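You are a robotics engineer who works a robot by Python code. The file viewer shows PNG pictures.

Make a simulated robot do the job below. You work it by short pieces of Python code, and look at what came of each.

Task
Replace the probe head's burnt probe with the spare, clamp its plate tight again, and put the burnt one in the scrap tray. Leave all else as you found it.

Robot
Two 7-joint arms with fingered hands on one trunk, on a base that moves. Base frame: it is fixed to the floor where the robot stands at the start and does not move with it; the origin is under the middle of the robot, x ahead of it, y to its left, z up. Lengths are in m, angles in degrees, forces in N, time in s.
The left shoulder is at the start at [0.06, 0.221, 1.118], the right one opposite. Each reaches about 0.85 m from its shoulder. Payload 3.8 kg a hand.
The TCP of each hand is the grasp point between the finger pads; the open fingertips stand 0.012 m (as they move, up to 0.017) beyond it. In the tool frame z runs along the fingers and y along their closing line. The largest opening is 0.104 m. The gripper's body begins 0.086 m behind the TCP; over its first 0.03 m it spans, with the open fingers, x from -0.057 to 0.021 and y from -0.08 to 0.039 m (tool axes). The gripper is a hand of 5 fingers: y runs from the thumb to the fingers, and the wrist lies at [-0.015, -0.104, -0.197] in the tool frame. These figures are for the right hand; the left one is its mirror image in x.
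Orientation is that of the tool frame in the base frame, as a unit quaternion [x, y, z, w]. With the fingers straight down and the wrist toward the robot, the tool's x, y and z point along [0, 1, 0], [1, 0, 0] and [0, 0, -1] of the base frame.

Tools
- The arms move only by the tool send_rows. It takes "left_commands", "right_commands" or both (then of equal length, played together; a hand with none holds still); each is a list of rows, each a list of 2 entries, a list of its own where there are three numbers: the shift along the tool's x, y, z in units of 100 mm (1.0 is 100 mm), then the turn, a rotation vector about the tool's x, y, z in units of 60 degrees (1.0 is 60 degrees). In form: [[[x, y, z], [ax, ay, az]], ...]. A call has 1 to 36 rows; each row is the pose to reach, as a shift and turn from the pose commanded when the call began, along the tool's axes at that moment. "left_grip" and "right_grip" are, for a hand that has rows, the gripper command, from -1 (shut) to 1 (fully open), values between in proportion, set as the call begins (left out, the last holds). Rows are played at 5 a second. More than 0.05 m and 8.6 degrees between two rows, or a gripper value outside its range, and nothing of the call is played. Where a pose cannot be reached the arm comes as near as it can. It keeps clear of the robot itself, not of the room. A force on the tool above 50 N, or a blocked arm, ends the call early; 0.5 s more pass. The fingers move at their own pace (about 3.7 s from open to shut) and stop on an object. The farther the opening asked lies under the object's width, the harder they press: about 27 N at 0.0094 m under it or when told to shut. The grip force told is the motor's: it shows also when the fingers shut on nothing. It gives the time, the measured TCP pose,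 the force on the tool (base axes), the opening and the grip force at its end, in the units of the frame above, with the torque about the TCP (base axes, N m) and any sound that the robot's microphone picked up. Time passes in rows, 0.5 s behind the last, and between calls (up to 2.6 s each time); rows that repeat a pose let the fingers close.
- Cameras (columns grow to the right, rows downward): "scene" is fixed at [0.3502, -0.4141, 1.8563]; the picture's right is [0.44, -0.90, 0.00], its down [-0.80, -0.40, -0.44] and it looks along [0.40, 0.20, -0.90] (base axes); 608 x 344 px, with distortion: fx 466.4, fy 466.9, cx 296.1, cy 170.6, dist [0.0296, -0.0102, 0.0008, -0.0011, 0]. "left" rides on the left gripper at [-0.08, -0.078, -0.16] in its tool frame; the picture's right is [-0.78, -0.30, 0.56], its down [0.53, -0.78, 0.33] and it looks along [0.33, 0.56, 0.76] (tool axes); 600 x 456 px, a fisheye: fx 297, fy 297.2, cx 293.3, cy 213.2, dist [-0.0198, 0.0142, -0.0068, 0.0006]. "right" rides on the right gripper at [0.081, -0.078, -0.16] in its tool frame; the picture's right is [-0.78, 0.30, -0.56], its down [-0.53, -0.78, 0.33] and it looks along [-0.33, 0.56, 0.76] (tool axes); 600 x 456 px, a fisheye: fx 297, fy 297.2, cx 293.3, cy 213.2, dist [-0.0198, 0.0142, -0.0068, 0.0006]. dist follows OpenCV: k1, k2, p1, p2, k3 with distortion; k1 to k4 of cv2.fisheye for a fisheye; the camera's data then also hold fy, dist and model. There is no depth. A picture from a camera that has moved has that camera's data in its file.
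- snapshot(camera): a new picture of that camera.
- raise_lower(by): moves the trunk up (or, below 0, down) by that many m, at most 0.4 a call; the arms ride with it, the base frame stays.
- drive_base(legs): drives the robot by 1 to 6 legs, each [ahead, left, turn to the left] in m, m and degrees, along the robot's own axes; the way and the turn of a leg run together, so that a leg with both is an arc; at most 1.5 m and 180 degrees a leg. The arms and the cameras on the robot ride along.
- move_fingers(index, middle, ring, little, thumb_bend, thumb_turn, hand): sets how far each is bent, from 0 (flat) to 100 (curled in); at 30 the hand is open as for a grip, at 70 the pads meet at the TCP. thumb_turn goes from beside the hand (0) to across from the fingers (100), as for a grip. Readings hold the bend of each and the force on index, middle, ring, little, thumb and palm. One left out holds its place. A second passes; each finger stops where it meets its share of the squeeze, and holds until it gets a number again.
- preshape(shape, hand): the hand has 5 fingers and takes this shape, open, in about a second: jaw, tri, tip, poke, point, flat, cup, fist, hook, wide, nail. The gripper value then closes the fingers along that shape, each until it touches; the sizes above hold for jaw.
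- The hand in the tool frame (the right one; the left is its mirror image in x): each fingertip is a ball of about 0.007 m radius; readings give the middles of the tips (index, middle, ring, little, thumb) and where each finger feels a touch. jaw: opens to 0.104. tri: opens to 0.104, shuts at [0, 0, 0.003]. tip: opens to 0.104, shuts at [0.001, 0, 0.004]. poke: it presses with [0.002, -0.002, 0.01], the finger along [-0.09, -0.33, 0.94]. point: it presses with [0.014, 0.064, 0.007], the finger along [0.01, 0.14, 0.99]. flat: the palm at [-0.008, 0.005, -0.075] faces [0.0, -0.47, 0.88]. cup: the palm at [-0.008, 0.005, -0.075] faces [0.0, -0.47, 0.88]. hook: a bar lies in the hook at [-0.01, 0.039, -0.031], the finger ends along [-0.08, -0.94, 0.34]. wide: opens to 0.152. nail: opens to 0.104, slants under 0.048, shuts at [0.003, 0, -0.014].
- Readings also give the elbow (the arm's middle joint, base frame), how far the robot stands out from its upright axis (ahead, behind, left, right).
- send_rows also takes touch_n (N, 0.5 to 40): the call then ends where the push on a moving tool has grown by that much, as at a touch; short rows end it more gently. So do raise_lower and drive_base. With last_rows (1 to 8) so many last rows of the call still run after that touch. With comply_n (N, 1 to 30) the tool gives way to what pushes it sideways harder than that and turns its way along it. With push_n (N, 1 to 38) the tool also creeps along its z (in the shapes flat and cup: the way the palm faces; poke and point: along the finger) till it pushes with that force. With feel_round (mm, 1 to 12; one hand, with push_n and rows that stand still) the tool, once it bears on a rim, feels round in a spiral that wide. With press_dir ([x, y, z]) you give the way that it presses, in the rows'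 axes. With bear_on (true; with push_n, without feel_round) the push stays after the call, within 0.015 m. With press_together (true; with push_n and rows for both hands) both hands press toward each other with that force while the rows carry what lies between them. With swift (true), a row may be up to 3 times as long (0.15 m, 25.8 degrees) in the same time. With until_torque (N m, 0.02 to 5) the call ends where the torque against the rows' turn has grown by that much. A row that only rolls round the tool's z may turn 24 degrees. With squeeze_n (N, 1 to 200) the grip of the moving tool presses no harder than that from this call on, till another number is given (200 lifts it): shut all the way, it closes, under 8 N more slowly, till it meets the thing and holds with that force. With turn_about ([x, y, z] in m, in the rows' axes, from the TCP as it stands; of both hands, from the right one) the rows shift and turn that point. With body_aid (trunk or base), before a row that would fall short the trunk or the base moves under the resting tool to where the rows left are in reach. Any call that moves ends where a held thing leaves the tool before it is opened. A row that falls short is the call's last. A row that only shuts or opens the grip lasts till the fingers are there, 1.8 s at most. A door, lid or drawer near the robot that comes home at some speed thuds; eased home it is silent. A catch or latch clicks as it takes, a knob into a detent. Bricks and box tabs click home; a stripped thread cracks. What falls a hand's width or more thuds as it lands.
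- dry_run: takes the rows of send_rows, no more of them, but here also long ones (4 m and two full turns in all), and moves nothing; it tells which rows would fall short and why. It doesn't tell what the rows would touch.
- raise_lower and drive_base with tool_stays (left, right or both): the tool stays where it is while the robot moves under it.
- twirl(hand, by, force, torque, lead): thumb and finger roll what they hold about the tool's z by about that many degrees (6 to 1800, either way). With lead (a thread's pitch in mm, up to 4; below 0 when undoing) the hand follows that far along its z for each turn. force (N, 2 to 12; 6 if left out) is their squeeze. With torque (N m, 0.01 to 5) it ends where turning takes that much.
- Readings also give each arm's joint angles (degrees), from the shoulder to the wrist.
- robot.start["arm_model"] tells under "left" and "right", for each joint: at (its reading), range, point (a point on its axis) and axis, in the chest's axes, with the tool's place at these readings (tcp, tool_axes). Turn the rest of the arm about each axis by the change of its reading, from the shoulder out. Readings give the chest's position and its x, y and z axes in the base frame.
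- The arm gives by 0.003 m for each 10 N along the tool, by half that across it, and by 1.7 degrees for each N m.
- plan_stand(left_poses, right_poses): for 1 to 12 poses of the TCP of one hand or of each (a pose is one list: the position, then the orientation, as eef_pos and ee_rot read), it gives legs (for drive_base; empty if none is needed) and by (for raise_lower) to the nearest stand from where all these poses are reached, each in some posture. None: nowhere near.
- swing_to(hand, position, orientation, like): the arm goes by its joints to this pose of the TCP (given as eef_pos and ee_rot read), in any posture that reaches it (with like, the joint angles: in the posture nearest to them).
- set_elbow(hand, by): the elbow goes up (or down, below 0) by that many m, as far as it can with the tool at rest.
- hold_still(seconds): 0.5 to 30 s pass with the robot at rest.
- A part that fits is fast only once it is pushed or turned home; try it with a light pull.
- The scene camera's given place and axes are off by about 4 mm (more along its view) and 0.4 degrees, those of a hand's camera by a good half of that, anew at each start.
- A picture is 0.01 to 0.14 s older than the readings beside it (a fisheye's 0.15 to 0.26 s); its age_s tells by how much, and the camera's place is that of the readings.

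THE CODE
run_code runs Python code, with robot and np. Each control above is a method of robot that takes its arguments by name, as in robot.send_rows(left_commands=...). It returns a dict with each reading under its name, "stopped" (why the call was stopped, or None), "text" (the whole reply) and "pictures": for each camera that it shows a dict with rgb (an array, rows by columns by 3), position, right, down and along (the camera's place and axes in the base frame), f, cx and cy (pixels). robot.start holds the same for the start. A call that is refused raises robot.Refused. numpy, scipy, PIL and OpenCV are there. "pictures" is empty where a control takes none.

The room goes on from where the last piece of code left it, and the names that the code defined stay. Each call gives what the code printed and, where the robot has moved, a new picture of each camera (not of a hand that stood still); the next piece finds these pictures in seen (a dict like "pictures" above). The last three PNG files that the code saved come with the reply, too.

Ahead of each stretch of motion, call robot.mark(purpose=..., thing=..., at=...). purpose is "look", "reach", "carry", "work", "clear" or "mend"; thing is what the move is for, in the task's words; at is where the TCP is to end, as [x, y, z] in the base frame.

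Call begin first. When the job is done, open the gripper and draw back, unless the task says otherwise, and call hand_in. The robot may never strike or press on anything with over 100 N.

Request:
begin()

```text
The code runs in /workdir/runs/start0.
clock: 0.0
left_eef_pos: [0.5608, 0.1012, 1.1117]
left_ee_rot: [0.707, 0.707, -0.001, 0.0]
left_contact_force: [0.3, 0.3, 0.1]
left_ft_torque: [0.01, -0.02, 0.0]
left_width: 0.1037
left_grip_force: 0.0
left_shape: jaw
left_bend: [30.0, 30.0, 30.0, 30.0, 30.0, 97.0]
left_finger forces: [0.0, 0.0, 0.0, 0.1, 0.0, 0.0]
left_fingertips: [[-0.0062, 0.0579, 0.0034], [0.0106, 0.0594, 0.0043], [0.0284, 0.0603, 0.0002], [0.0429, 0.057, -0.0188], [-0.0004, -0.0589, 0.0018]]
left_joint angles: [85.1, 20.6, -37.0, 97.9, 40.9, -115.2, 42.1]
left_elbow: [0.3335, 0.3071, 1.0685]
right_eef_pos: [0.4703, -0.3447, 1.0887]
right_ee_rot: [0.707, 0.707, 0.001, 0.0]
right_contact_force: [1.0, 0.0, 0.8]
right_ft_torque: [0.01, -0.01, 0.03]
right_width: 0.104
right_grip_force: 0.0
right_shape: jaw
right_bend: [30.0, 30.0, 30.0, 30.0, 30.0, 97.0]
right_finger forces: [0.0, 0.0, 0.1, 0.0, 0.0, 0.0]
right_fingertips: [[0.0064, 0.058, 0.0031], [-0.0111, 0.0584, 0.0039], [-0.0274, 0.0595, -0.0001], [-0.0433, 0.0572, -0.0187], [0.0001, -0.059, 0.0019]]
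right_joint angles: [12.3, 101.9, 21.7, 117.5, 92.6, -73.5, 32.8]
right_elbow: [0.0848, -0.5038, 1.1893]
trunk travel left (down, up): [-0.198, 0.258]
robot x, y, heading: [0.0048, -0.0, -0.1]
stands out: [0.637, 0.316, 0.382, 0.577]
chest position: [0.0209, -0.0013, 1.1257]
chest axes: [[0.9847, 0.0, -0.1744], [0.0, 1.0, 0.0001], [0.1744, -0.0001, 0.9847]]
at 0 s; pictures: scene, right, left
```

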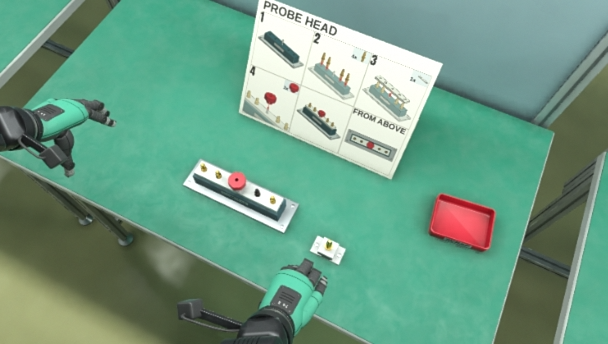

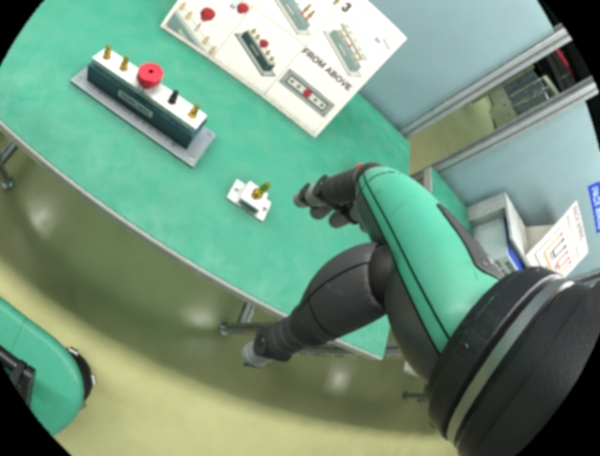

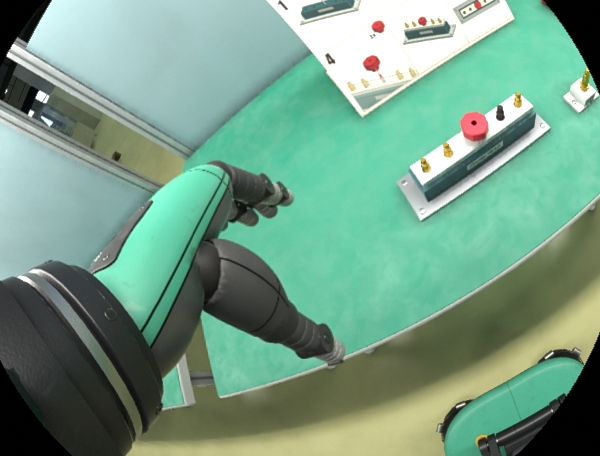

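```python
from PIL import Image
import cv2
S=robot.start
print(S.keys())
P=S['pictures']
for k,v in P.items():
    print(k,{a:(b if a!='rgb' else b.shape) for a,b in v.items()})
def crop(p,box,s,name):
    im=Image.fromarray(p['rgb'] if isinstance(p,dict) else p).crop(box)
    im=im.resize((int(im.width*s),int(im.height*s)),Image.BICUBIC); im.save(name)
crop(P['scene'],(230,0,450,185),5,'a.png')
crop(P['scene'],(170,140,370,280),6,'b.png')
crop(P['right'],(50,0,420,230),3.4,'c.png')
print(S['arm_model'])
```

```text
dict_keys(['stopped', 'text', 'clock', 'left_eef_pos', 'left_ee_rot', 'left_contact_force', 'left_ft_torque', 'left_width', 'left_grip_force', 'left_shape', 'left_bend', 'left_finger forces', 'left_fingertips', 'left_joint angles', 'left_elbow', 'right_eef_pos', 'right_ee_rot', 'right_contact_force', 'right_ft_torque', 'right_width', 'right_grip_force', 'right_shape', 'right_bend', 'right_finger forces', 'right_fingertips', 'right_joint angles', 'right_elbow', 'trunk travel left (down, up)', 'robot x, y, heading', 'stands out', 'chest position', 'chest axes', 'pictures', 'arm_model'])
scene {'position': array([ 0.3502, -0.4141,  1.8563]), 'right': array([ 0.4424, -0.8968,  0.    ]), 'down': array([-0.8046, -0.3969, -0.4417]), 'along': array([ 0.3961,  0.1954, -0.8972]), 'f': 466.4, 'cx': 296.1, 'cy': 170.6, 'fy': 466.9, 'dist': array([ 0.0296, -0.0102,  0.0008, -0.0011,  0.    ]), 'model': 'radial', 'age_s': 0.041, 'rgb': (344, 608, 3)}
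right {'position': array([ 0.391 , -0.2635,  1.2469]), 'right': array([ 0.2961, -0.7753,  0.5578]), 'down': array([-0.7755, -0.5361, -0.3335]), 'along': array([ 0.5576, -0.3338, -0.76  ]), 'f': 297.0, 'cx': 293.3, 'cy': 213.2, 'fy': 297.2, 'dist': array([-0.0198,  0.0142, -0.0068,  0.0006]), 'model': 'fisheye', 'age_s': 0.171, 'rgb': (456, 600, 3)}
left {'position': array([0.4846, 0.022 , 1.2708]), 'right': array([-0.296 , -0.7759, -0.5571]), 'down': array([-0.777 ,  0.5348, -0.3321]), 'along': array([ 0.5556,  0.3345, -0.7612]), 'f': 297.0, 'cx': 293.3, 'cy': 213.2, 'fy': 297.2, 'dist': array([-0.0198,  0.0142, -0.0068,  0.0006]), 'model': 'fisheye', 'age_s': 0.232, 'rgb': (456, 600, 3)}
{'left': {'at': [85.13, 20.6, -36.98, 97.93, 40.88, -115.16, 42.06], 'range': [[-66.0, 170.0], [-23.0, 147.0], [-147.0, 147.0], [2.0, 144.0], [-164.0, 164.0], [-115.0, 115.0], [-172.0, 172.0]], 'point': [[0.0397, 0.1522, 0.0002], [0.0397, 0.2212, 0.0002], [0.1214, 0.252, -0.0067], [0.3203, 0.3073, 0.0001], [0.3642, 0.2517, 0.083], [0.397, 0.1165, 0.2573], [0.4372, 0.1165, 0.2198]], 'axis': [[0.0, -1.0, 0.0001], [0.0846, 0.0001, 0.9964], [-0.9327, -0.3518, 0.0792], [0.2292, -0.7478, -0.6231], [-0.1471, 0.6062, -0.7816], [-0.4564, -0.7426, -0.49], [-0.7317, 0.0, 0.6816]], 'slides': [False, False, False, False, False, False, False], 'tcp': [0.5342, 0.1015, 0.0813], 'tool_axes': [[-0.0002, 1.0, -0.0001], [0.9847, 0.0002, 0.1742], [0.1742, -0.0001, -0.9847]]}, 'right': {'at': [12.31, 101.9, 21.73, 117.46, 92.59, -73.52, 32.76], 'range': [[-66.0, 170.0], [-23.0, 147.0], [-147.0, 147.0], [2.0, 144.0], [-164.0, 164.0], [-115.0, 115.0], [-172.0, 172.0]], 'point': [[0.0397, -0.152, 0.0002], [0.0397, -0.221, 0.0002], [0.0358, -0.3067, 0.0179], [0.0514, -0.5045, 0.0754], [0.141, -0.4747, 0.1299], [0.3098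, -0.3589, 0.2184], [0.3501, -0.359, 0.181]], 'axis': [[0.0, -1.0, 0.0001], [-0.977, 0.0, -0.2134], [-0.044, -0.9785, 0.2016], [-0.5556, 0.1917, 0.8091], [0.7571, 0.5189, 0.397], [0.3686, -0.8409, 0.3964], [0.732, -0.0003, -0.6813]], 'slides': [False, False, False, False, False, False, False], 'tcp': [0.4471, -0.344, 0.0425], 'tool_axes': [[0.0001, 1.0, -0.0003], [0.9846, 0.0, 0.1746], [0.1746, -0.0003, -0.9846]]}}
at 0 s; pictures: a.png, b.png, c.png
```

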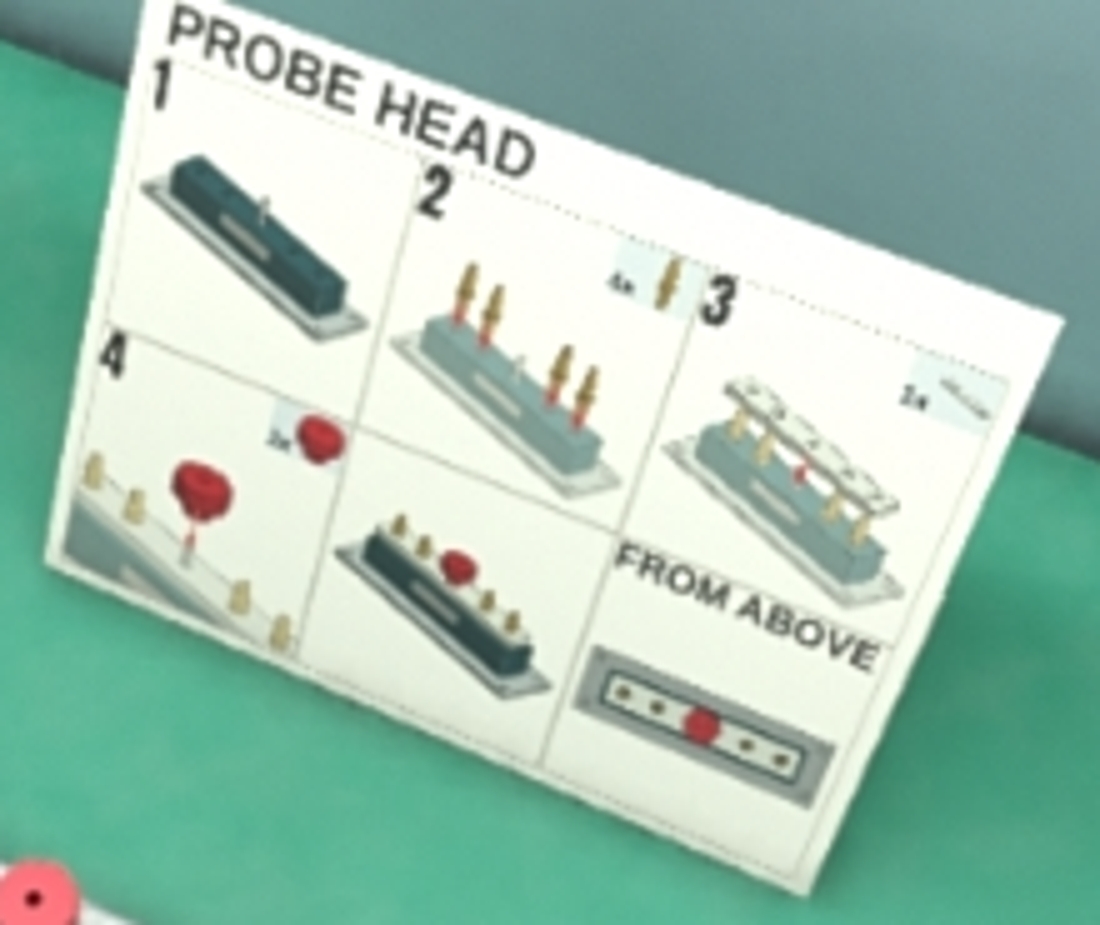

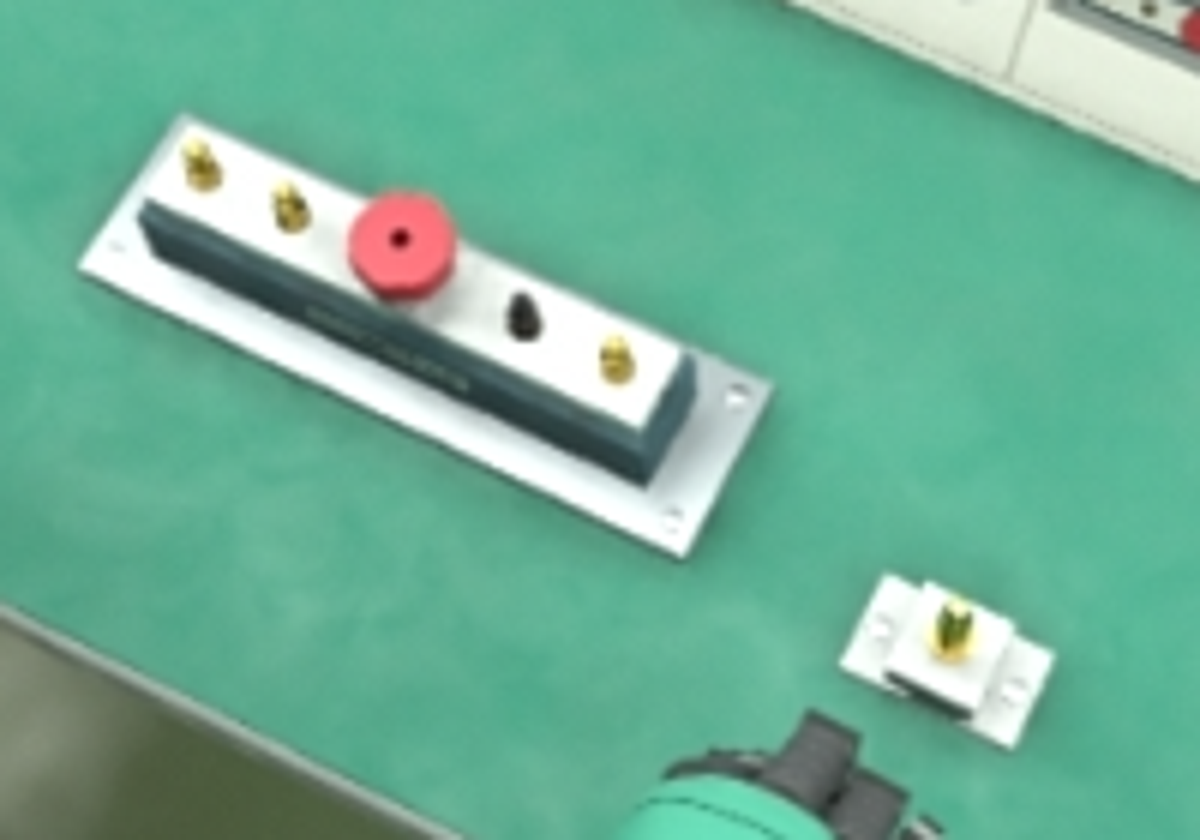

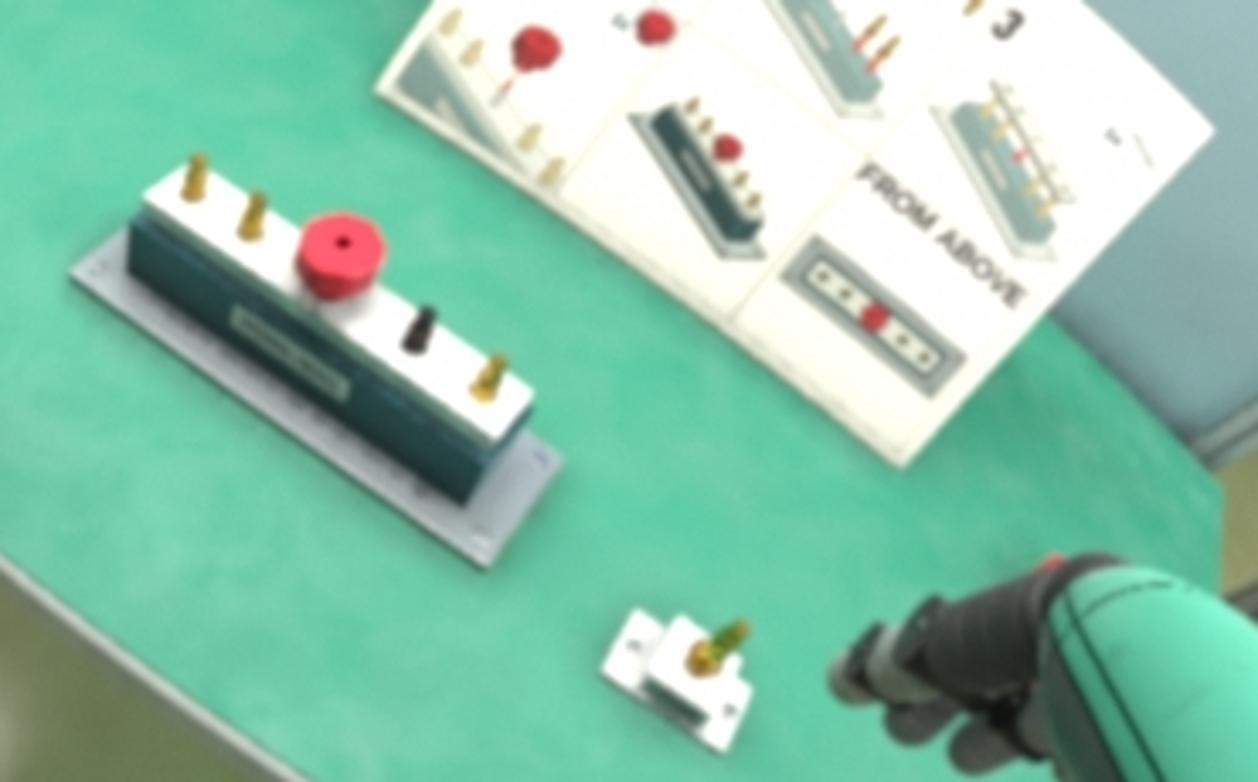

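```python
crop(P['left'],(385,60,600,230),6,'a.png')
crop(P['right'],(60,35,280,230),6,'b.png')
crop(P['scene'],(410,175,520,270),8,'c.png')
```

```text
at 0 s; pictures: a.png, b.png, c.png
```

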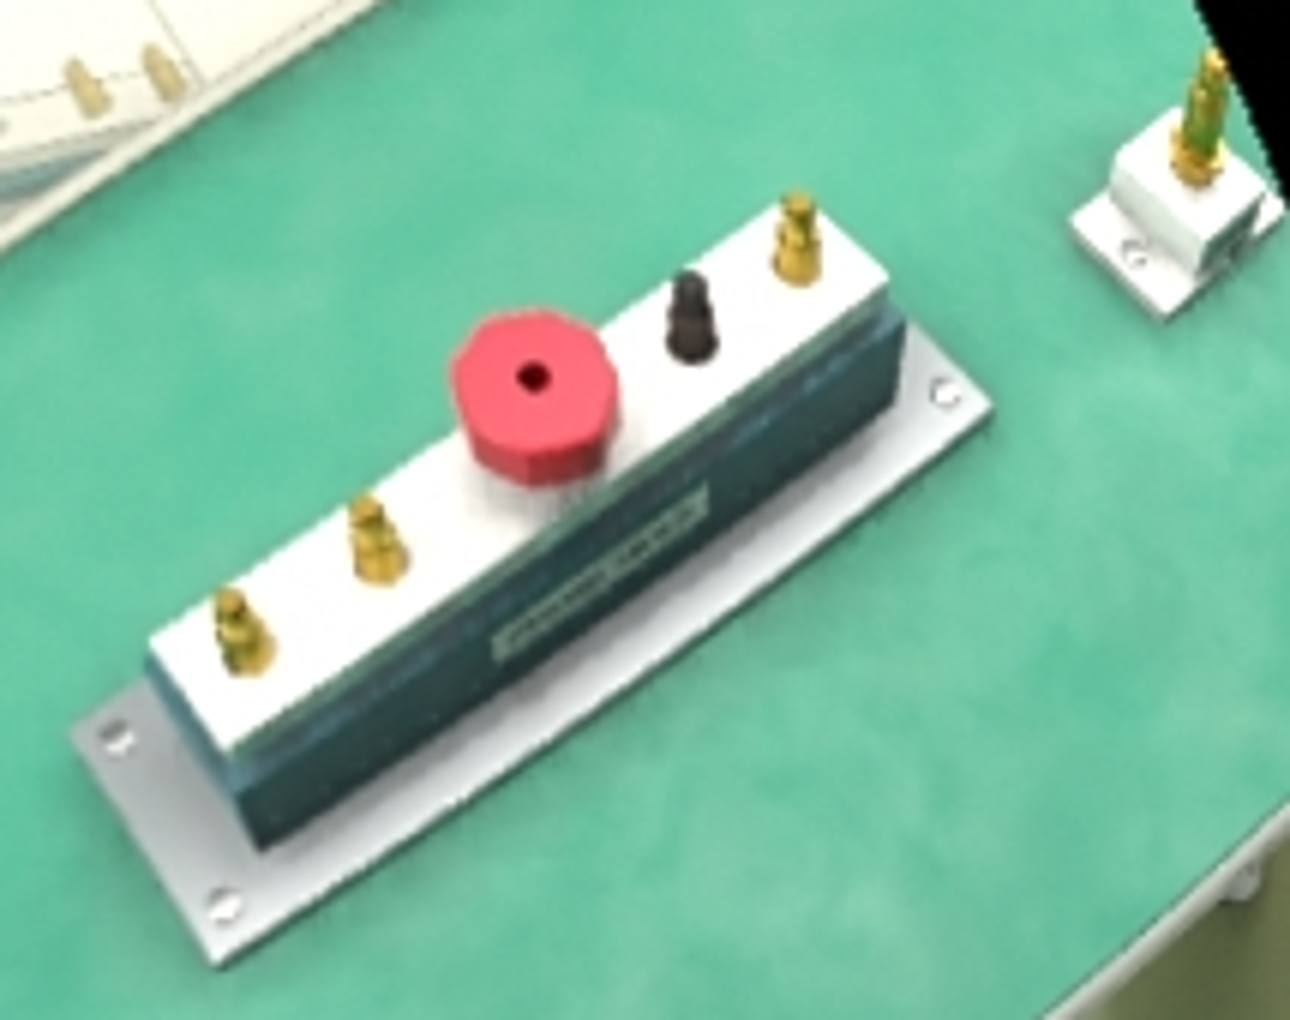

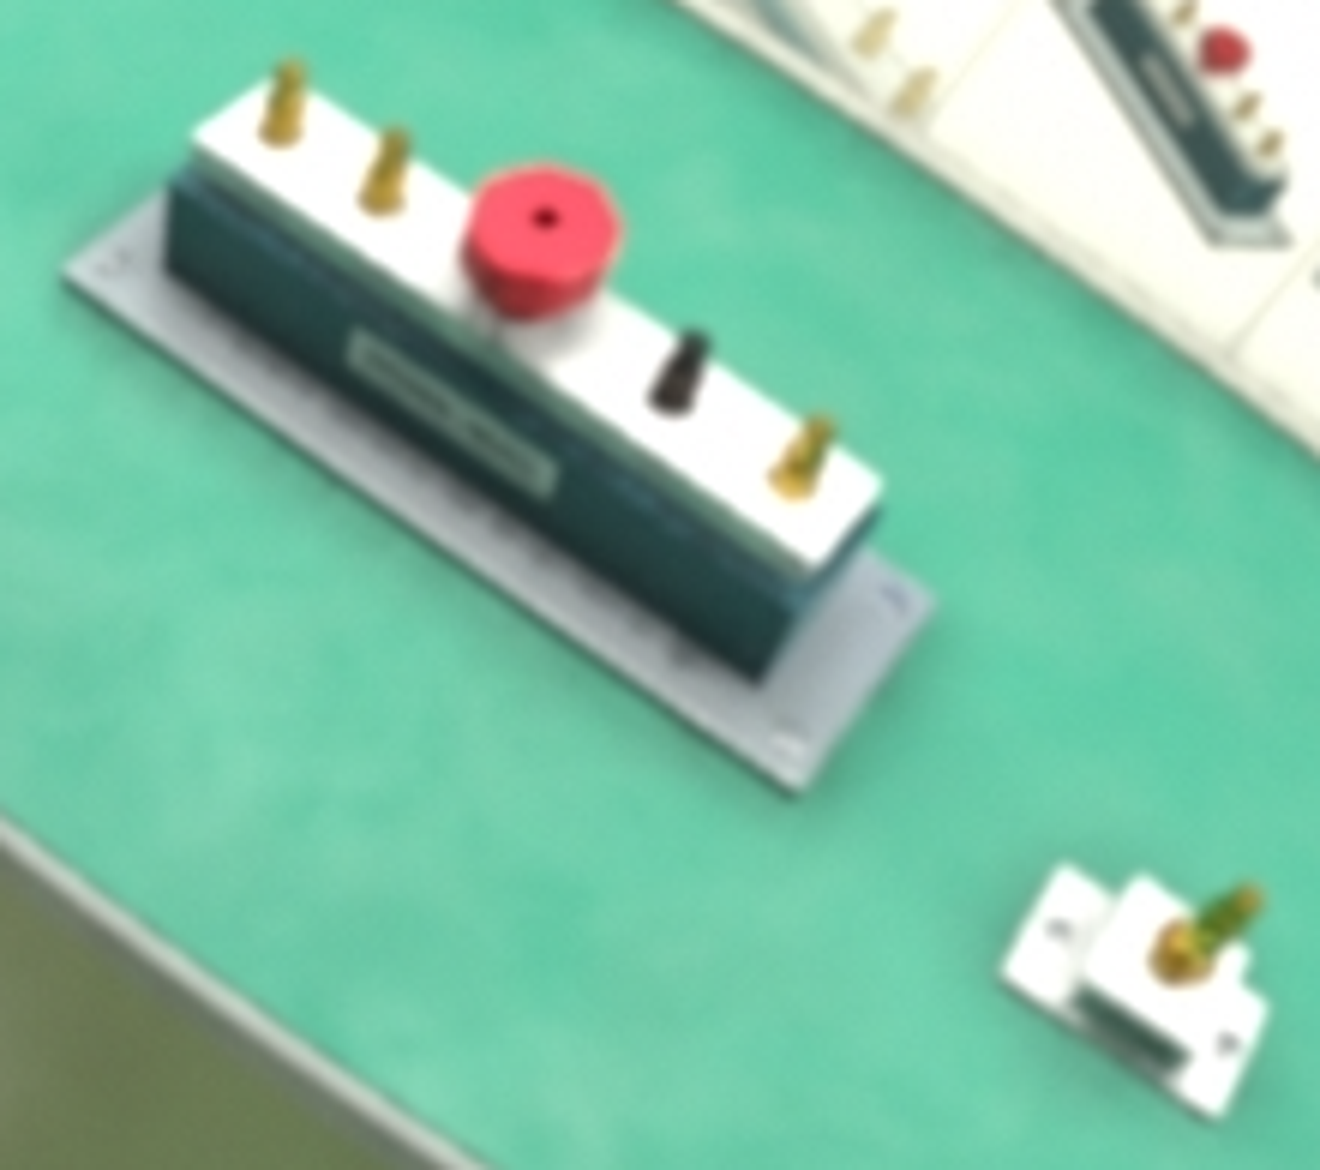

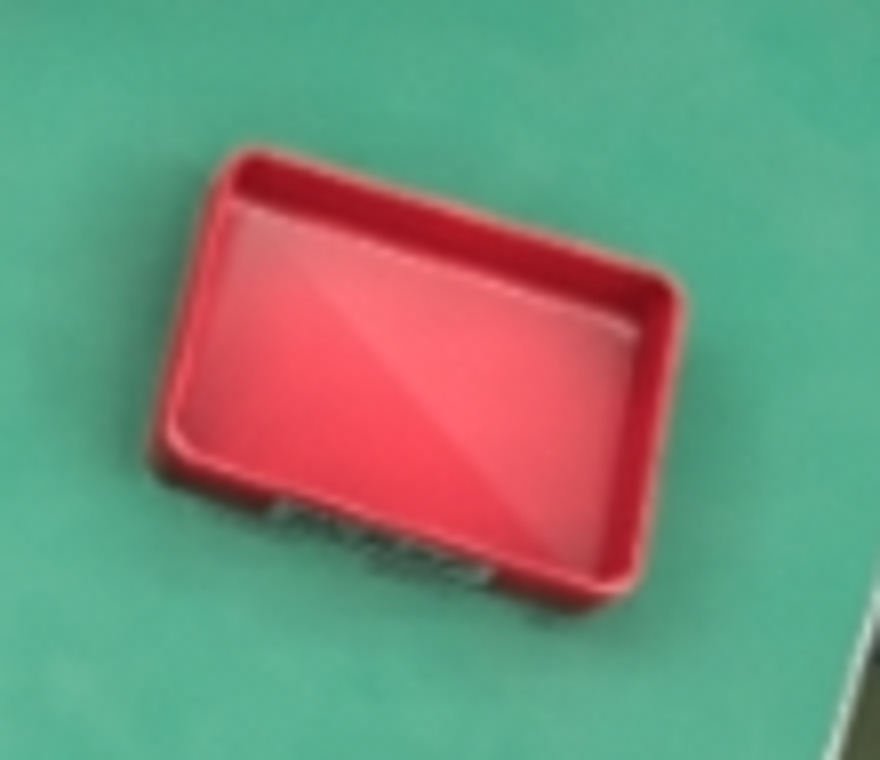

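```python
from scipy.spatial.transform import Rotation as R
from scipy.optimize import least_squares
np.set_printoptions(precision=4,suppress=True,linewidth=150)
def KD(p): return np.array([[p['f'],0,p['cx']],[0,p['fy'],p['cy']],[0,0,1.]]),np.array(p['dist'],float)
def Rc(p): return np.array([p['right'],p['down'],p['along']]).T
def ray(p,uv):
    K,D=KD(p); a=np.array(uv,float).reshape(1,1,2)
    n=(cv2.fisheye.undistortPoints(a,K,D) if p['model']=='fisheye' else cv2.undistortPoints(a,K,D)).ravel()
    d=Rc(p)@np.array([n[0],n[1],1]); return np.array(p['position']),d/np.linalg.norm(d)
def proj(p,X):
    X=np.atleast_2d(X).astype(float); K,D=KD(p); c=(X-p['position'])@Rc(p)
    if p['model']=='fisheye':
        r=np.hypot(c[:,0],c[:,1]); th=np.arctan2(r,c[:,2]); t=th*(1+D[0]*th**2+D[1]*th**4+D[2]*th**6+D[3]*th**8)
        return np.c_[K[0,0]*t*c[:,0]/r+K[0,2],K[1,1]*t*c[:,1]/r+K[1,2]]
    return cv2.projectPoints(c,np.zeros(3),np.zeros(3),K,D)[0].reshape(-1,2)
def tri(obs):
    A=np.zeros((3,3));b=np.zeros(3)
    for p,uv in obs:
        o,d=ray(p,uv);M=np.eye(3)-np.outer(d,d);A+=M;b+=M@o
    X=np.linalg.solve(A,b)
    r=least_squares(lambda X:np.concatenate([proj(p,X)[0]-uv for p,uv in obs]),X)
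    return r.x,r.fun
def onz(p,uv,z):
    o,d=ray(p,uv);return o+d*(z-o[2])/d[2]
def un(box,s,xy): return np.array(xy)/s+np.array(box[:2])-0.5
bs,bl,br=(170,140),(385,60),(60,35)
pts={
'nut':((400,238),(533,376),(546,217)),
'p1top':((195,150),(229,600),(292,70)),
'p2top':((286,192),(364,505),(397,138)),
'p3top':((522,302),(689,281),(696,340)),
'p4top':((617,345),(798,203),(822,425)),
'plate_fl':((146,196),(229,750),(193,135)),
'plate_fr':((641,428),(889,275),(814,566)),
'plate_br':((684,349),None,(883,482)),
'plate_bl':(None,(149,638),None),
'base_fl':((78,265),(217,967),(62,271)),
'base_fr':((685,557),(995,405),(799,792)),
'base_br':((774,385),None,(936,600)),
'base_bl':((183,114),(70,733),None),
'blk_fl_bot':((156,262),(262,853),(166,268)),
'blk_fr_bot':((648,487),(897,402),(760,686)),
'sp_top':((958,607),(1215,60),(1249,895)),
'sp_collar':((953,643),(1197,160),(1181,953)),
'h_fl':((839,662),(1166,320),(1000,972)),
'h_bl':((889,573),(1069,220),(1064,863)),
'h_fr':((1012,749),None,(1220,1118)),
'h_br':((1055,655),None,(1268,1008)),
}
W={};OBS0={}
for k,(a,b,c) in pts.items():
    obs=[(P[n],un(bb,6,x)) for n,bb,x in (('scene',bs,a),('left',bl,b),('right',br,c)) if x]
    OBS0[k]=obs
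    if len(obs)>1:
        W[k],e=tri(obs); s=''
        if b and c: s=tri(obs[-2:])
        print(k,W[k],e.round(1),s)
```

```text
nut [ 0.6821 -0.1132  0.9381] [ 3.3  0.3  0.6  1.2 -1.1 -2. ] (array([ 0.6855, -0.1151,  0.9338]), array([ 0.1905,  0.6999,  0.6399, -0.4682]))
p1top [ 0.6826 -0.0257  0.9323] [ 3.4  0.   0.5  1.6 -0.7 -2.1] (array([ 0.6863, -0.0267,  0.9277]), array([ 0.2715,  0.9638,  0.9556, -0.6399]))
p2top [ 0.6831 -0.0639  0.9317] [ 3.3 -0.2  0.7  1.6 -0.8 -2. ] (array([ 0.6869, -0.0651,  0.9272]), array([ 0.2751,  0.9816,  0.9396, -0.6566]))
p3top [ 0.6817 -0.163   0.9323] [ 3.3  0.1  0.9  1.2 -1.1 -2. ] (array([ 0.6856, -0.1653,  0.9277]), array([ 0.2051,  0.7913,  0.6912, -0.5196]))
p4top [ 0.6815 -0.2013  0.9327] [ 3.1  0.2  0.9  1.  -1.3 -1.9] (array([ 0.6854, -0.2039,  0.928 ]), array([ 0.1524,  0.6215,  0.5254, -0.4012]))
plate_fl [ 0.6652 -0.0084  0.9095] [ 2.7  0.1  0.2  1.  -0.9 -1.3] (array([ 0.6679, -0.0092,  0.9057]), array([ 0.1043,  0.3847,  0.3894, -0.243 ]))
plate_fr [ 0.6644 -0.2191  0.9094] [ 3.2  0.4  1.   1.2 -1.2 -2.1] (array([ 0.6683, -0.2221,  0.9041]), array([ 0.2041,  0.8203,  0.6877, -0.5215]))
plate_br [ 0.6931 -0.2199  0.9151] [ 2.3  1.7 -1.3 -1.6] 
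base_fl [0.6439 0.0202 0.8572] [ 3.   0.9 -0.1  1.2 -0.8 -1.6] (array([0.6464, 0.0193, 0.8526]), array([ 0.1339,  0.5343,  0.5475, -0.3117]))
base_fr [ 0.6418 -0.2467  0.8592] [ 3.   0.7  1.   1.  -1.2 -2.1] (array([ 0.6456, -0.2502,  0.8525]), array([ 0.1888,  0.7165,  0.5948, -0.4542]))
base_br [ 0.7115 -0.2469  0.8685] [ 2.   1.8 -1.1 -1.6] 
base_bl [0.7126 0.0189 0.8748] [ 0.  -0.5  0.3  0.2] 
blk_fl_bot [ 0.6611 -0.0053  0.8599] [ 3.  -0.7  0.5  1.1 -1.4 -1.1] (array([ 0.6649, -0.0058,  0.8547]), array([ 0.0606,  0.2308,  0.2302, -0.1403]))
blk_fr_bot [ 0.6591 -0.222   0.8621] [ 2.8  0.7  0.7  0.5 -1.5 -1.7] (array([ 0.6626, -0.2251,  0.8561]), array([ 0.0685,  0.2605,  0.22  , -0.1659]))
sp_top [ 0.649  -0.3497  0.9211] [ 2.7  0.8  1.6  0.6 -1.4 -2.2] (array([ 0.6543, -0.3555,  0.9133]), array([ 0.112 ,  0.598 ,  0.4614, -0.3563]))
sp_collar [ 0.6485 -0.35    0.8843] [ 2.4  0.3  1.4  0.  -1.8 -1.5] (array([ 0.6537, -0.3555,  0.8762]), array([-0.0237, -0.111 , -0.0869,  0.0679]))
h_fl [ 0.6301 -0.3151  0.8589] [ 2.7  1.1  1.1  0.1 -1.8 -1.8] (array([ 0.6344, -0.3202,  0.8506]), array([ 0.0104,  0.0417,  0.0332, -0.0262]))
h_bl [ 0.6696 -0.3161  0.8595] [ 2.4  0.5  1.2  0.5 -1.4 -1.7] (array([ 0.6746, -0.3209,  0.8517]), array([ 0.0809,  0.3473,  0.2791, -0.2172]))
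h_fr [ 0.62   -0.3821  0.8768] [ 0.6  1.9 -0.3 -1.4] 
h_br [ 0.6591 -0.3825  0.8736] [ 0.8  2.  -0.4 -1.6]
at 0 s; pictures: none, as the robot has not moved
```

```python
# bundle adjustment with mount errors
def pert(p,d):
    q=dict(p); Rm=Rc(p)@R.from_rotvec(d[3:]).as_matrix()
    q['position']=np.array(p['position'])+Rc(p)@d[:3]; q['right'],q['down'],q['along']=Rm.T; return q
names=[k for k in W if k not in('base_bl','blk_fl_bot')]
cam=lambda p:[n for n in P if P[n] is p][0]
def res(x):
    d={'scene':x[:6],'left':x[6:12],'right':x[12:18]}
    Q={n:pert(P[n],d[n]) for n in P}
    r=[x[:6]/np.r_[.004,.004,.008,[.007]*3],x[6:12]/np.r_[.002,.002,.003,[.004]*3],x[12:18]/np.r_[.002,.002,.003,[.004]*3]]
    for i,k in enumerate(names):
        for p,uv in OBS0[k]: r.append((proj(Q[cam(p)],x[18+3*i:21+3*i])[0]-uv)/0.4)
    return np.concatenate(r)
r=least_squares(res,np.r_[np.zeros(18),np.concatenate([W[k] for k in names])])
print(r.x[:18].reshape(3,6),r.cost)
for i,k in enumerate(names): print(k,r.x[18+3*i:21+3*i])
CAL={'scene':r.x[:6],'left':r.x[6:12],'right':r.x[12:18]}
sc=pert(P['scene'],CAL['scene'])
for xy in [(232,140),(695,280),(635,603),(155,450)]: print('tray rim',onz(sc,un((410,175),8,xy),0.88))
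for xy in [(238,203),(640,328)]: print('tray floor',onz(sc,un((410,175),8,xy),0.853))
for uv in [(0,155),(170,241),(370,341),(498,340),(553,131),(239,114),(391,181)]: print(uv,onz(sc,uv,0.85))
print('card top', tri([(sc,(442.5,63.5)),(pert(P['right'],CAL['right']),(406.5,38))]))
q=[0.7071,0.7071,0,0]
print(robot.plan_stand(left_poses=[[0.685,-0.115,0.905]+q,[0.685,-0.115,0.96]+q,[0.685,0.12,0.98]+q],right_poses=[[0.685,-0.115,0.93]+q,[0.685,-0.165,0.98]+q,[0.654,-0.355,0.90]+q,[0.81,-0.58,0.89]+q]))
```

```text
[[ 0.0027 -0.0019 -0.0051 -0.0021  0.0048 -0.001 ]
 [ 0.0017  0.0008  0.0004  0.0004  0.0009 -0.0014]
 [-0.0004 -0.0014 -0.0019  0.0015 -0.0018  0.0038]] 13.102587966735033
nut [ 0.6816 -0.1139  0.9397]
p1top [ 0.6814 -0.027   0.935 ]
p2top [ 0.6823 -0.0649  0.9339]
p3top [ 0.6818 -0.1635  0.9332]
p4top [ 0.6819 -0.2018  0.933 ]
plate_fl [ 0.6639 -0.01    0.9129]
plate_fr [ 0.6651 -0.2196  0.9096]
plate_br [ 0.6992 -0.2195  0.91  ]
base_fl [0.6425 0.018  0.862 ]
base_fr [ 0.6429 -0.2474  0.8585]
base_br [ 0.7194 -0.247   0.8601]
blk_fr_bot [ 0.6599 -0.2226  0.8619]
sp_top [ 0.6516 -0.3516  0.918 ]
sp_collar [ 0.6512 -0.3521  0.8808]
h_fl [ 0.6321 -0.3165  0.8562]
h_bl [ 0.672  -0.3178  0.8567]
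h_fr [ 0.6305 -0.3869  0.859 ]
h_br [ 0.6698 -0.387   0.8579]
tray rim [ 0.8803 -0.5254  0.88  ]
tray rim [ 0.897  -0.6553  0.88  ]
tray rim [ 0.7984 -0.666   0.88  ]
tray rim [ 0.782  -0.5361  0.88  ]
tray floor [ 0.8764 -0.5364  0.853 ]
tray floor [ 0.8905 -0.6518  0.853 ]
(0, 155) [0.5182 0.4579 0.85  ]
(170, 241) [ 0.5153 -0.0269  0.85  ]
(370, 341) [ 0.5173 -0.5087  0.85  ]
(498, 340) [ 0.6356 -0.7418  0.85  ]
(553, 131) [ 1.1833 -0.7319  0.85  ]
(239, 114) [ 0.8776 -0.0001  0.85  ]
(391, 181) [ 0.8735 -0.418   0.85  ]
card top (array([ 1.0231, -0.4173,  1.1169]), array([ 0.3328,  0.3326, -0.1957, -0.4622]))
{'stopped': None, 'text': 'legs: [[0.225, -0.15, 0.0]]\nby: 0.0', 'legs': [[0.225, -0.15, 0.0]], 'by': 0.0, 'pictures': {}}
at 0 s; pictures: scene
```

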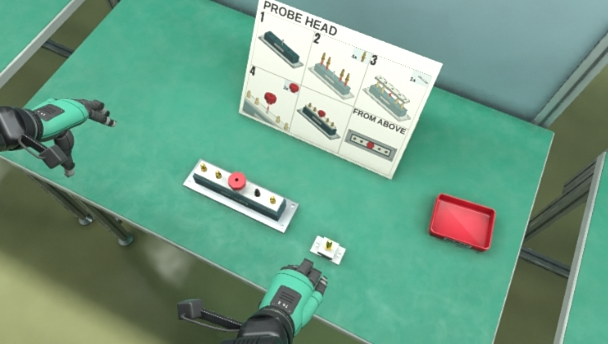

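```python
AM=S['arm_model']
def fk(h,q):
    m=AM[h]; T=np.eye(4); pts=[]
    for i in range(7):
        p=np.array(m['point'][i]);a=np.array(m['axis'][i]);a=a/np.linalg.norm(a)
        pts.append(T[:3,:3]@p+T[:3,3])
        Rm=R.from_rotvec(a*np.radians(q[i]-m['at'][i])).as_matrix()
        A=np.eye(4);A[:3,:3]=Rm;A[:3,3]=p-Rm@p;T=T@A
    return T[:3,:3]@np.array(m['tcp'])+T[:3,3],T[:3,:3]@np.array(m['tool_axes']).T,pts
CA=np.array(S['chest axes']).T; CP=np.array(S['chest position'])
print(CP+CA@fk('right',AM['right']['at'])[0])
R0=np.array([[0,1,0],[1,0,0],[0,0,-1.]]).T
def Ry(yaw,tilt=0): return R.from_euler('z',yaw,degrees=True).as_matrix()@R.from_euler('y',-tilt,degrees=True).as_matrix()@R0
def ik(h,X,Rt,off,q0=None):
    m=AM[h];lo,hi=np.array(m['range']).T
    q0=np.clip(m['at'] if q0 is None else q0,lo+1,hi-1)
    def f(q):
        p,Rm,_=fk(h,q)
        return np.r_[(CP+off+CA@p-X)*1000,R.from_matrix((CA@Rm).T@Rt).as_rotvec()*300,1.0*((q-(lo+hi)/2)/((hi-lo)/2))**3]
    r=least_squares(f,q0,bounds=(lo,hi)); return r.x.round(0),np.linalg.norm(r.fun[:6]).round(1),(CP+off+CA@fk(h,r.x)[2][3]).round(2)
for off in ([0.14,-0.12,0],[0.16,-0.15,0],[0.12,-0.18,0]):
    print(off)
    for h,X,Rt in [('left',[0.682,-0.114,0.91],R0),('left',[0.682,0.1,0.98],R0),('right',[0.682,-0.114,0.93],R0),('right',[0.682,-0.114,0.93],Ry(40)),('right',[0.682,-0.114,0.93],Ry(-40)),('right',[0.682,-0.164,1.0],R0),('right',[0.652,-0.352,0.9],R0),('right',[0.84,-0.595,0.9],Ry(-20)),('right',[0.84,-0.595,0.9],Ry(0,20))]:
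        print(' ',h,X,*ik(h,np.array(X),Rt,np.array(off)))
```

```text
[ 0.4686 -0.3453  1.0895]
[0.14, -0.12, 0]
  left [0.682, -0.114, 0.91] [101.  28. -93. 105.  54. -80.  80.] 0.0 [0.47 0.21 1.12]
  left [0.682, 0.1, 0.98] [ 98.  64. -78. 115.  65. -77.  53.] 0.0 [0.35 0.35 1.12]
  right [0.682, -0.114, 0.93] [-66. 147.  77. 110.  61. -70.  85.] 35.4 [ 0.45 -0.48  1.18]
  right [0.682, -0.114, 0.93] [-65. 147.  74. 102.  80. -48.  36.] 0.0 [ 0.45 -0.48  1.18]
  right [0.682, -0.114, 0.93] [-66. 147.  79. 112.  66. -89. 117.] 91.6 [ 0.45 -0.48  1.18]
  right [0.682, -0.164, 1.0] [-55. 147.  76. 107.  73. -73.  77.] 0.0 [ 0.44 -0.48  1.22]
  right [0.652, -0.352, 0.9] [-33. 122.  33. 123.  63. -48.  73.] 0.0 [ 0.33 -0.58  1.23]
  right [0.84, -0.595, 0.9] [-61. 136.  42.  51. 108. -39.  26.] 0.0 [ 0.42 -0.53  1.17]
  right [0.84, -0.595, 0.9] [ 56.  54. -29.  67.  62. -43.  -4.] 0.0 [ 0.35 -0.57  1.01]
[0.16, -0.15, 0]
  left [0.682, -0.114, 0.91] [100.  35. -92. 112.  53. -81.  81.] 0.0 [0.48 0.21 1.12]
  left [0.682, 0.1, 0.98] [ 94.  71. -74. 119.  66. -76.  49.] 0.0 [0.34 0.34 1.12]
  right [0.682, -0.114, 0.93] [-66. 147.  78. 114.  61. -71.  88.] 53.7 [ 0.47 -0.51  1.18]
  right [0.682, -0.114, 0.93] [-66. 147.  76. 107.  75. -49.  42.] 14.7 [ 0.47 -0.51  1.17]
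  right [0.682, -0.114, 0.93] [-66. 147.  80. 115.  67. -89. 120.] 110.1 [ 0.47 -0.51  1.18]
  right [0.682, -0.164, 1.0] [-66. 147.  88. 110.  67. -82.  79.] 11.8 [ 0.47 -0.51  1.18]
  right [0.652, -0.352, 0.9] [-35. 124.  36. 128.  61. -51.  80.] 0.0 [ 0.36 -0.6   1.23]
  right [0.84, -0.595, 0.9] [-54. 133.  38.  65.  97. -39.  39.] 0.0 [ 0.42 -0.57  1.19]
  right [0.84, -0.595, 0.9] [ 54.  61. -35.  79.  59. -40.  10.] 0.0 [ 0.35 -0.62  1.02]
[0.12, -0.18, 0]
  left [0.682, -0.114, 0.91] [ 96.  38. -88. 106.  52. -78.  72.] 0.0 [0.43 0.19 1.1 ]
  left [0.682, 0.1, 0.98] [ 93.  68. -72. 109.  67. -73.  42.] 0.0 [0.31 0.3  1.11]
  right [0.682, -0.114, 0.93] [-66. 147.  77. 110.  60. -65.  85.] 87.5 [ 0.43 -0.54  1.18]
  right [0.682, -0.114, 0.93] [-66. 147.  75. 103.  76. -44.  39.] 52.5 [ 0.43 -0.54  1.17]
  right [0.682, -0.114, 0.93] [-66. 147.  79. 111.  65. -84. 118.] 142.5 [ 0.43 -0.54  1.18]
  right [0.682, -0.164, 1.0] [-66. 147.  87. 106.  66. -75.  77.] 45.7 [ 0.43 -0.54  1.18]
  right [0.652, -0.352, 0.9] [-43. 132.  45. 118.  64. -51.  80.] 0.0 [ 0.36 -0.61  1.23]
  right [0.84, -0.595, 0.9] [-62. 141.  46.  52. 100. -42.  36.] 0.0 [ 0.42 -0.57  1.17]
  right [0.84, -0.595, 0.9] [ 62.  52. -40.  71.  54. -42.  10.] 0.0 [ 0.35 -0.62  1.02]
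at 0 s; pictures: none, as the robot has not moved
```

```python
def show(r,h=None):
    print('stopped:',r['stopped'])
    for l in r['text'].split('\n'):
        if h and l.startswith('left_' if h=='right' else 'right_'): continue
        if l.startswith(('stands out','chest axes','trunk travel')): continue
        print(l)
robot.mark(purpose='reach',thing='clamp nut of the probe head',at=[0.711,-0.019,1.112])
r=robot.drive_base(legs=[[0.15,-0.12,0]]); show(r); last=r
```

```text
stopped: None
clock: 2.3
left_eef_pos: [0.7107, -0.0198, 1.1099]
left_ee_rot: [0.706, 0.708, -0.001, -0.001]
left_contact_force: [-0.3, -0.3, -0.3]
left_ft_torque: [0.03, 0.04, -0.02]
left_width: 0.1037
left_grip_force: 0.0
left_shape: jaw
left_bend: [30.0, 30.0, 30.0, 30.0, 30.0, 97.0]
left_finger forces: [0.0, 0.0, 0.0, 0.1, 0.0, 0.0]
left_fingertips: [[-0.0062, 0.0579, 0.0034], [0.0106, 0.0594, 0.0043], [0.0284, 0.0603, 0.0002], [0.0429, 0.057, -0.0188], [-0.0004, -0.0589, 0.0018]]
left_joint angles: [85.1, 20.6, -37.0, 97.9, 40.8, -115.1, 42.0]
left_elbow: [0.4843, 0.1852, 1.0678]
right_eef_pos: [0.6196, -0.4653, 1.0877]
right_ee_rot: [0.706, 0.708, -0.001, -0.001]
right_contact_force: [0.9, -0.1, -0.1]
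right_ft_torque: [0.01, -0.04, -0.02]
right_width: 0.104
right_grip_force: 0.2
right_shape: jaw
right_bend: [30.0, 30.0, 30.0, 30.0, 30.0, 97.0]
right_finger forces: [0.0, 0.0, 0.0, 0.0, 0.0, 0.1]
right_fingertips: [[0.0064, 0.058, 0.0031], [-0.0111, 0.0584, 0.0039], [-0.0274, 0.0595, -0.0001], [-0.0433, 0.0572, -0.0187], [0.0001, -0.059, 0.0019]]
right_joint angles: [12.3, 101.9, 21.7, 117.4, 92.6, -73.5, 32.7]
right_elbow: [0.2335, -0.624, 1.1884]
robot x, y, heading: [0.1515, -0.1219, -0.0]
chest position: [0.1709, -0.1214, 1.1243]
at 2 s; pictures: scene, right, left
```

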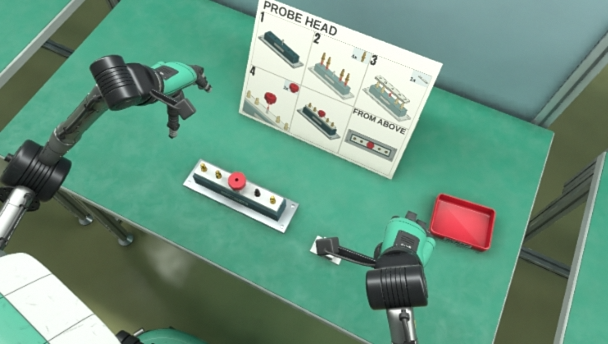

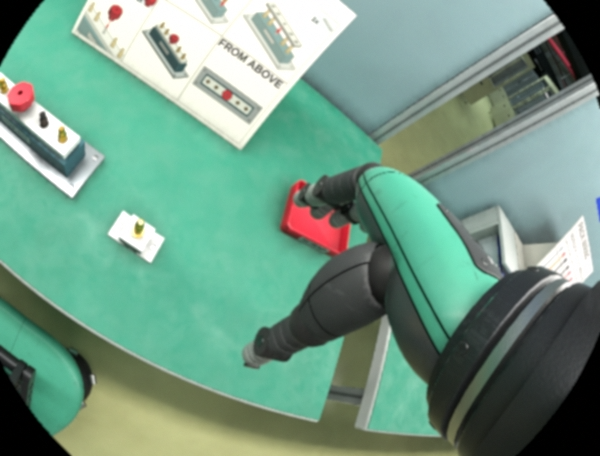

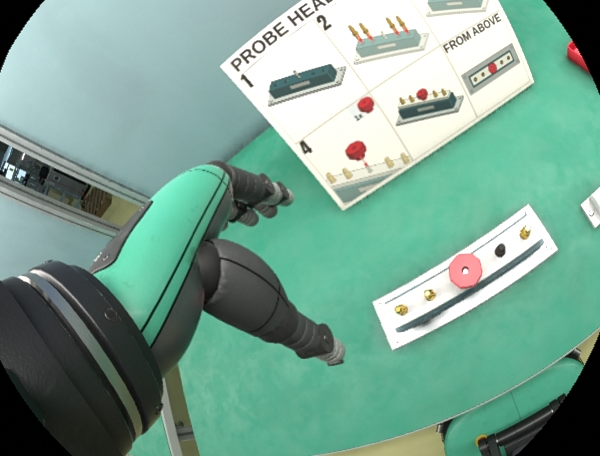

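```python
P1=dict(seen)
crop(P1['left'],(365,195,570,360),6,'a.png')
crop(P1['right'],(0,65,180,270),6,'b.png')
crop(P1['left'],(250,0,540,215),4.5,'c.png')
for n in ('left','right'): print({a:b for a,b in P1[n].items() if a!='rgb'})
print(last['left_ee_rot'],last['left_eef_pos'])
```

```text
{'position': array([ 0.6344, -0.0999,  1.2704]), 'right': array([-0.2948, -0.7769, -0.5564]), 'down': array([-0.7796,  0.5322, -0.3301]), 'along': array([ 0.5526,  0.3365, -0.7625]), 'f': 297.0, 'cx': 293.3, 'cy': 213.2, 'fy': 297.2, 'dist': array([-0.0198,  0.0142, -0.0068,  0.0006]), 'model': 'fisheye', 'age_s': 0.227}
{'position': array([ 0.5418, -0.3869,  1.2465]), 'right': array([ 0.2988, -0.7764,  0.5548]), 'down': array([-0.7764, -0.5358, -0.3318]), 'along': array([ 0.5549, -0.3316, -0.7629]), 'f': 297.0, 'cx': 293.3, 'cy': 213.2, 'fy': 297.2, 'dist': array([-0.0198,  0.0142, -0.0068,  0.0006]), 'model': 'fisheye', 'age_s': 0.166}
[0.706, 0.708, -0.001, -0.001] [0.7107, -0.0198, 1.1099]
at 2 s; pictures: a.png, b.png, c.png
```

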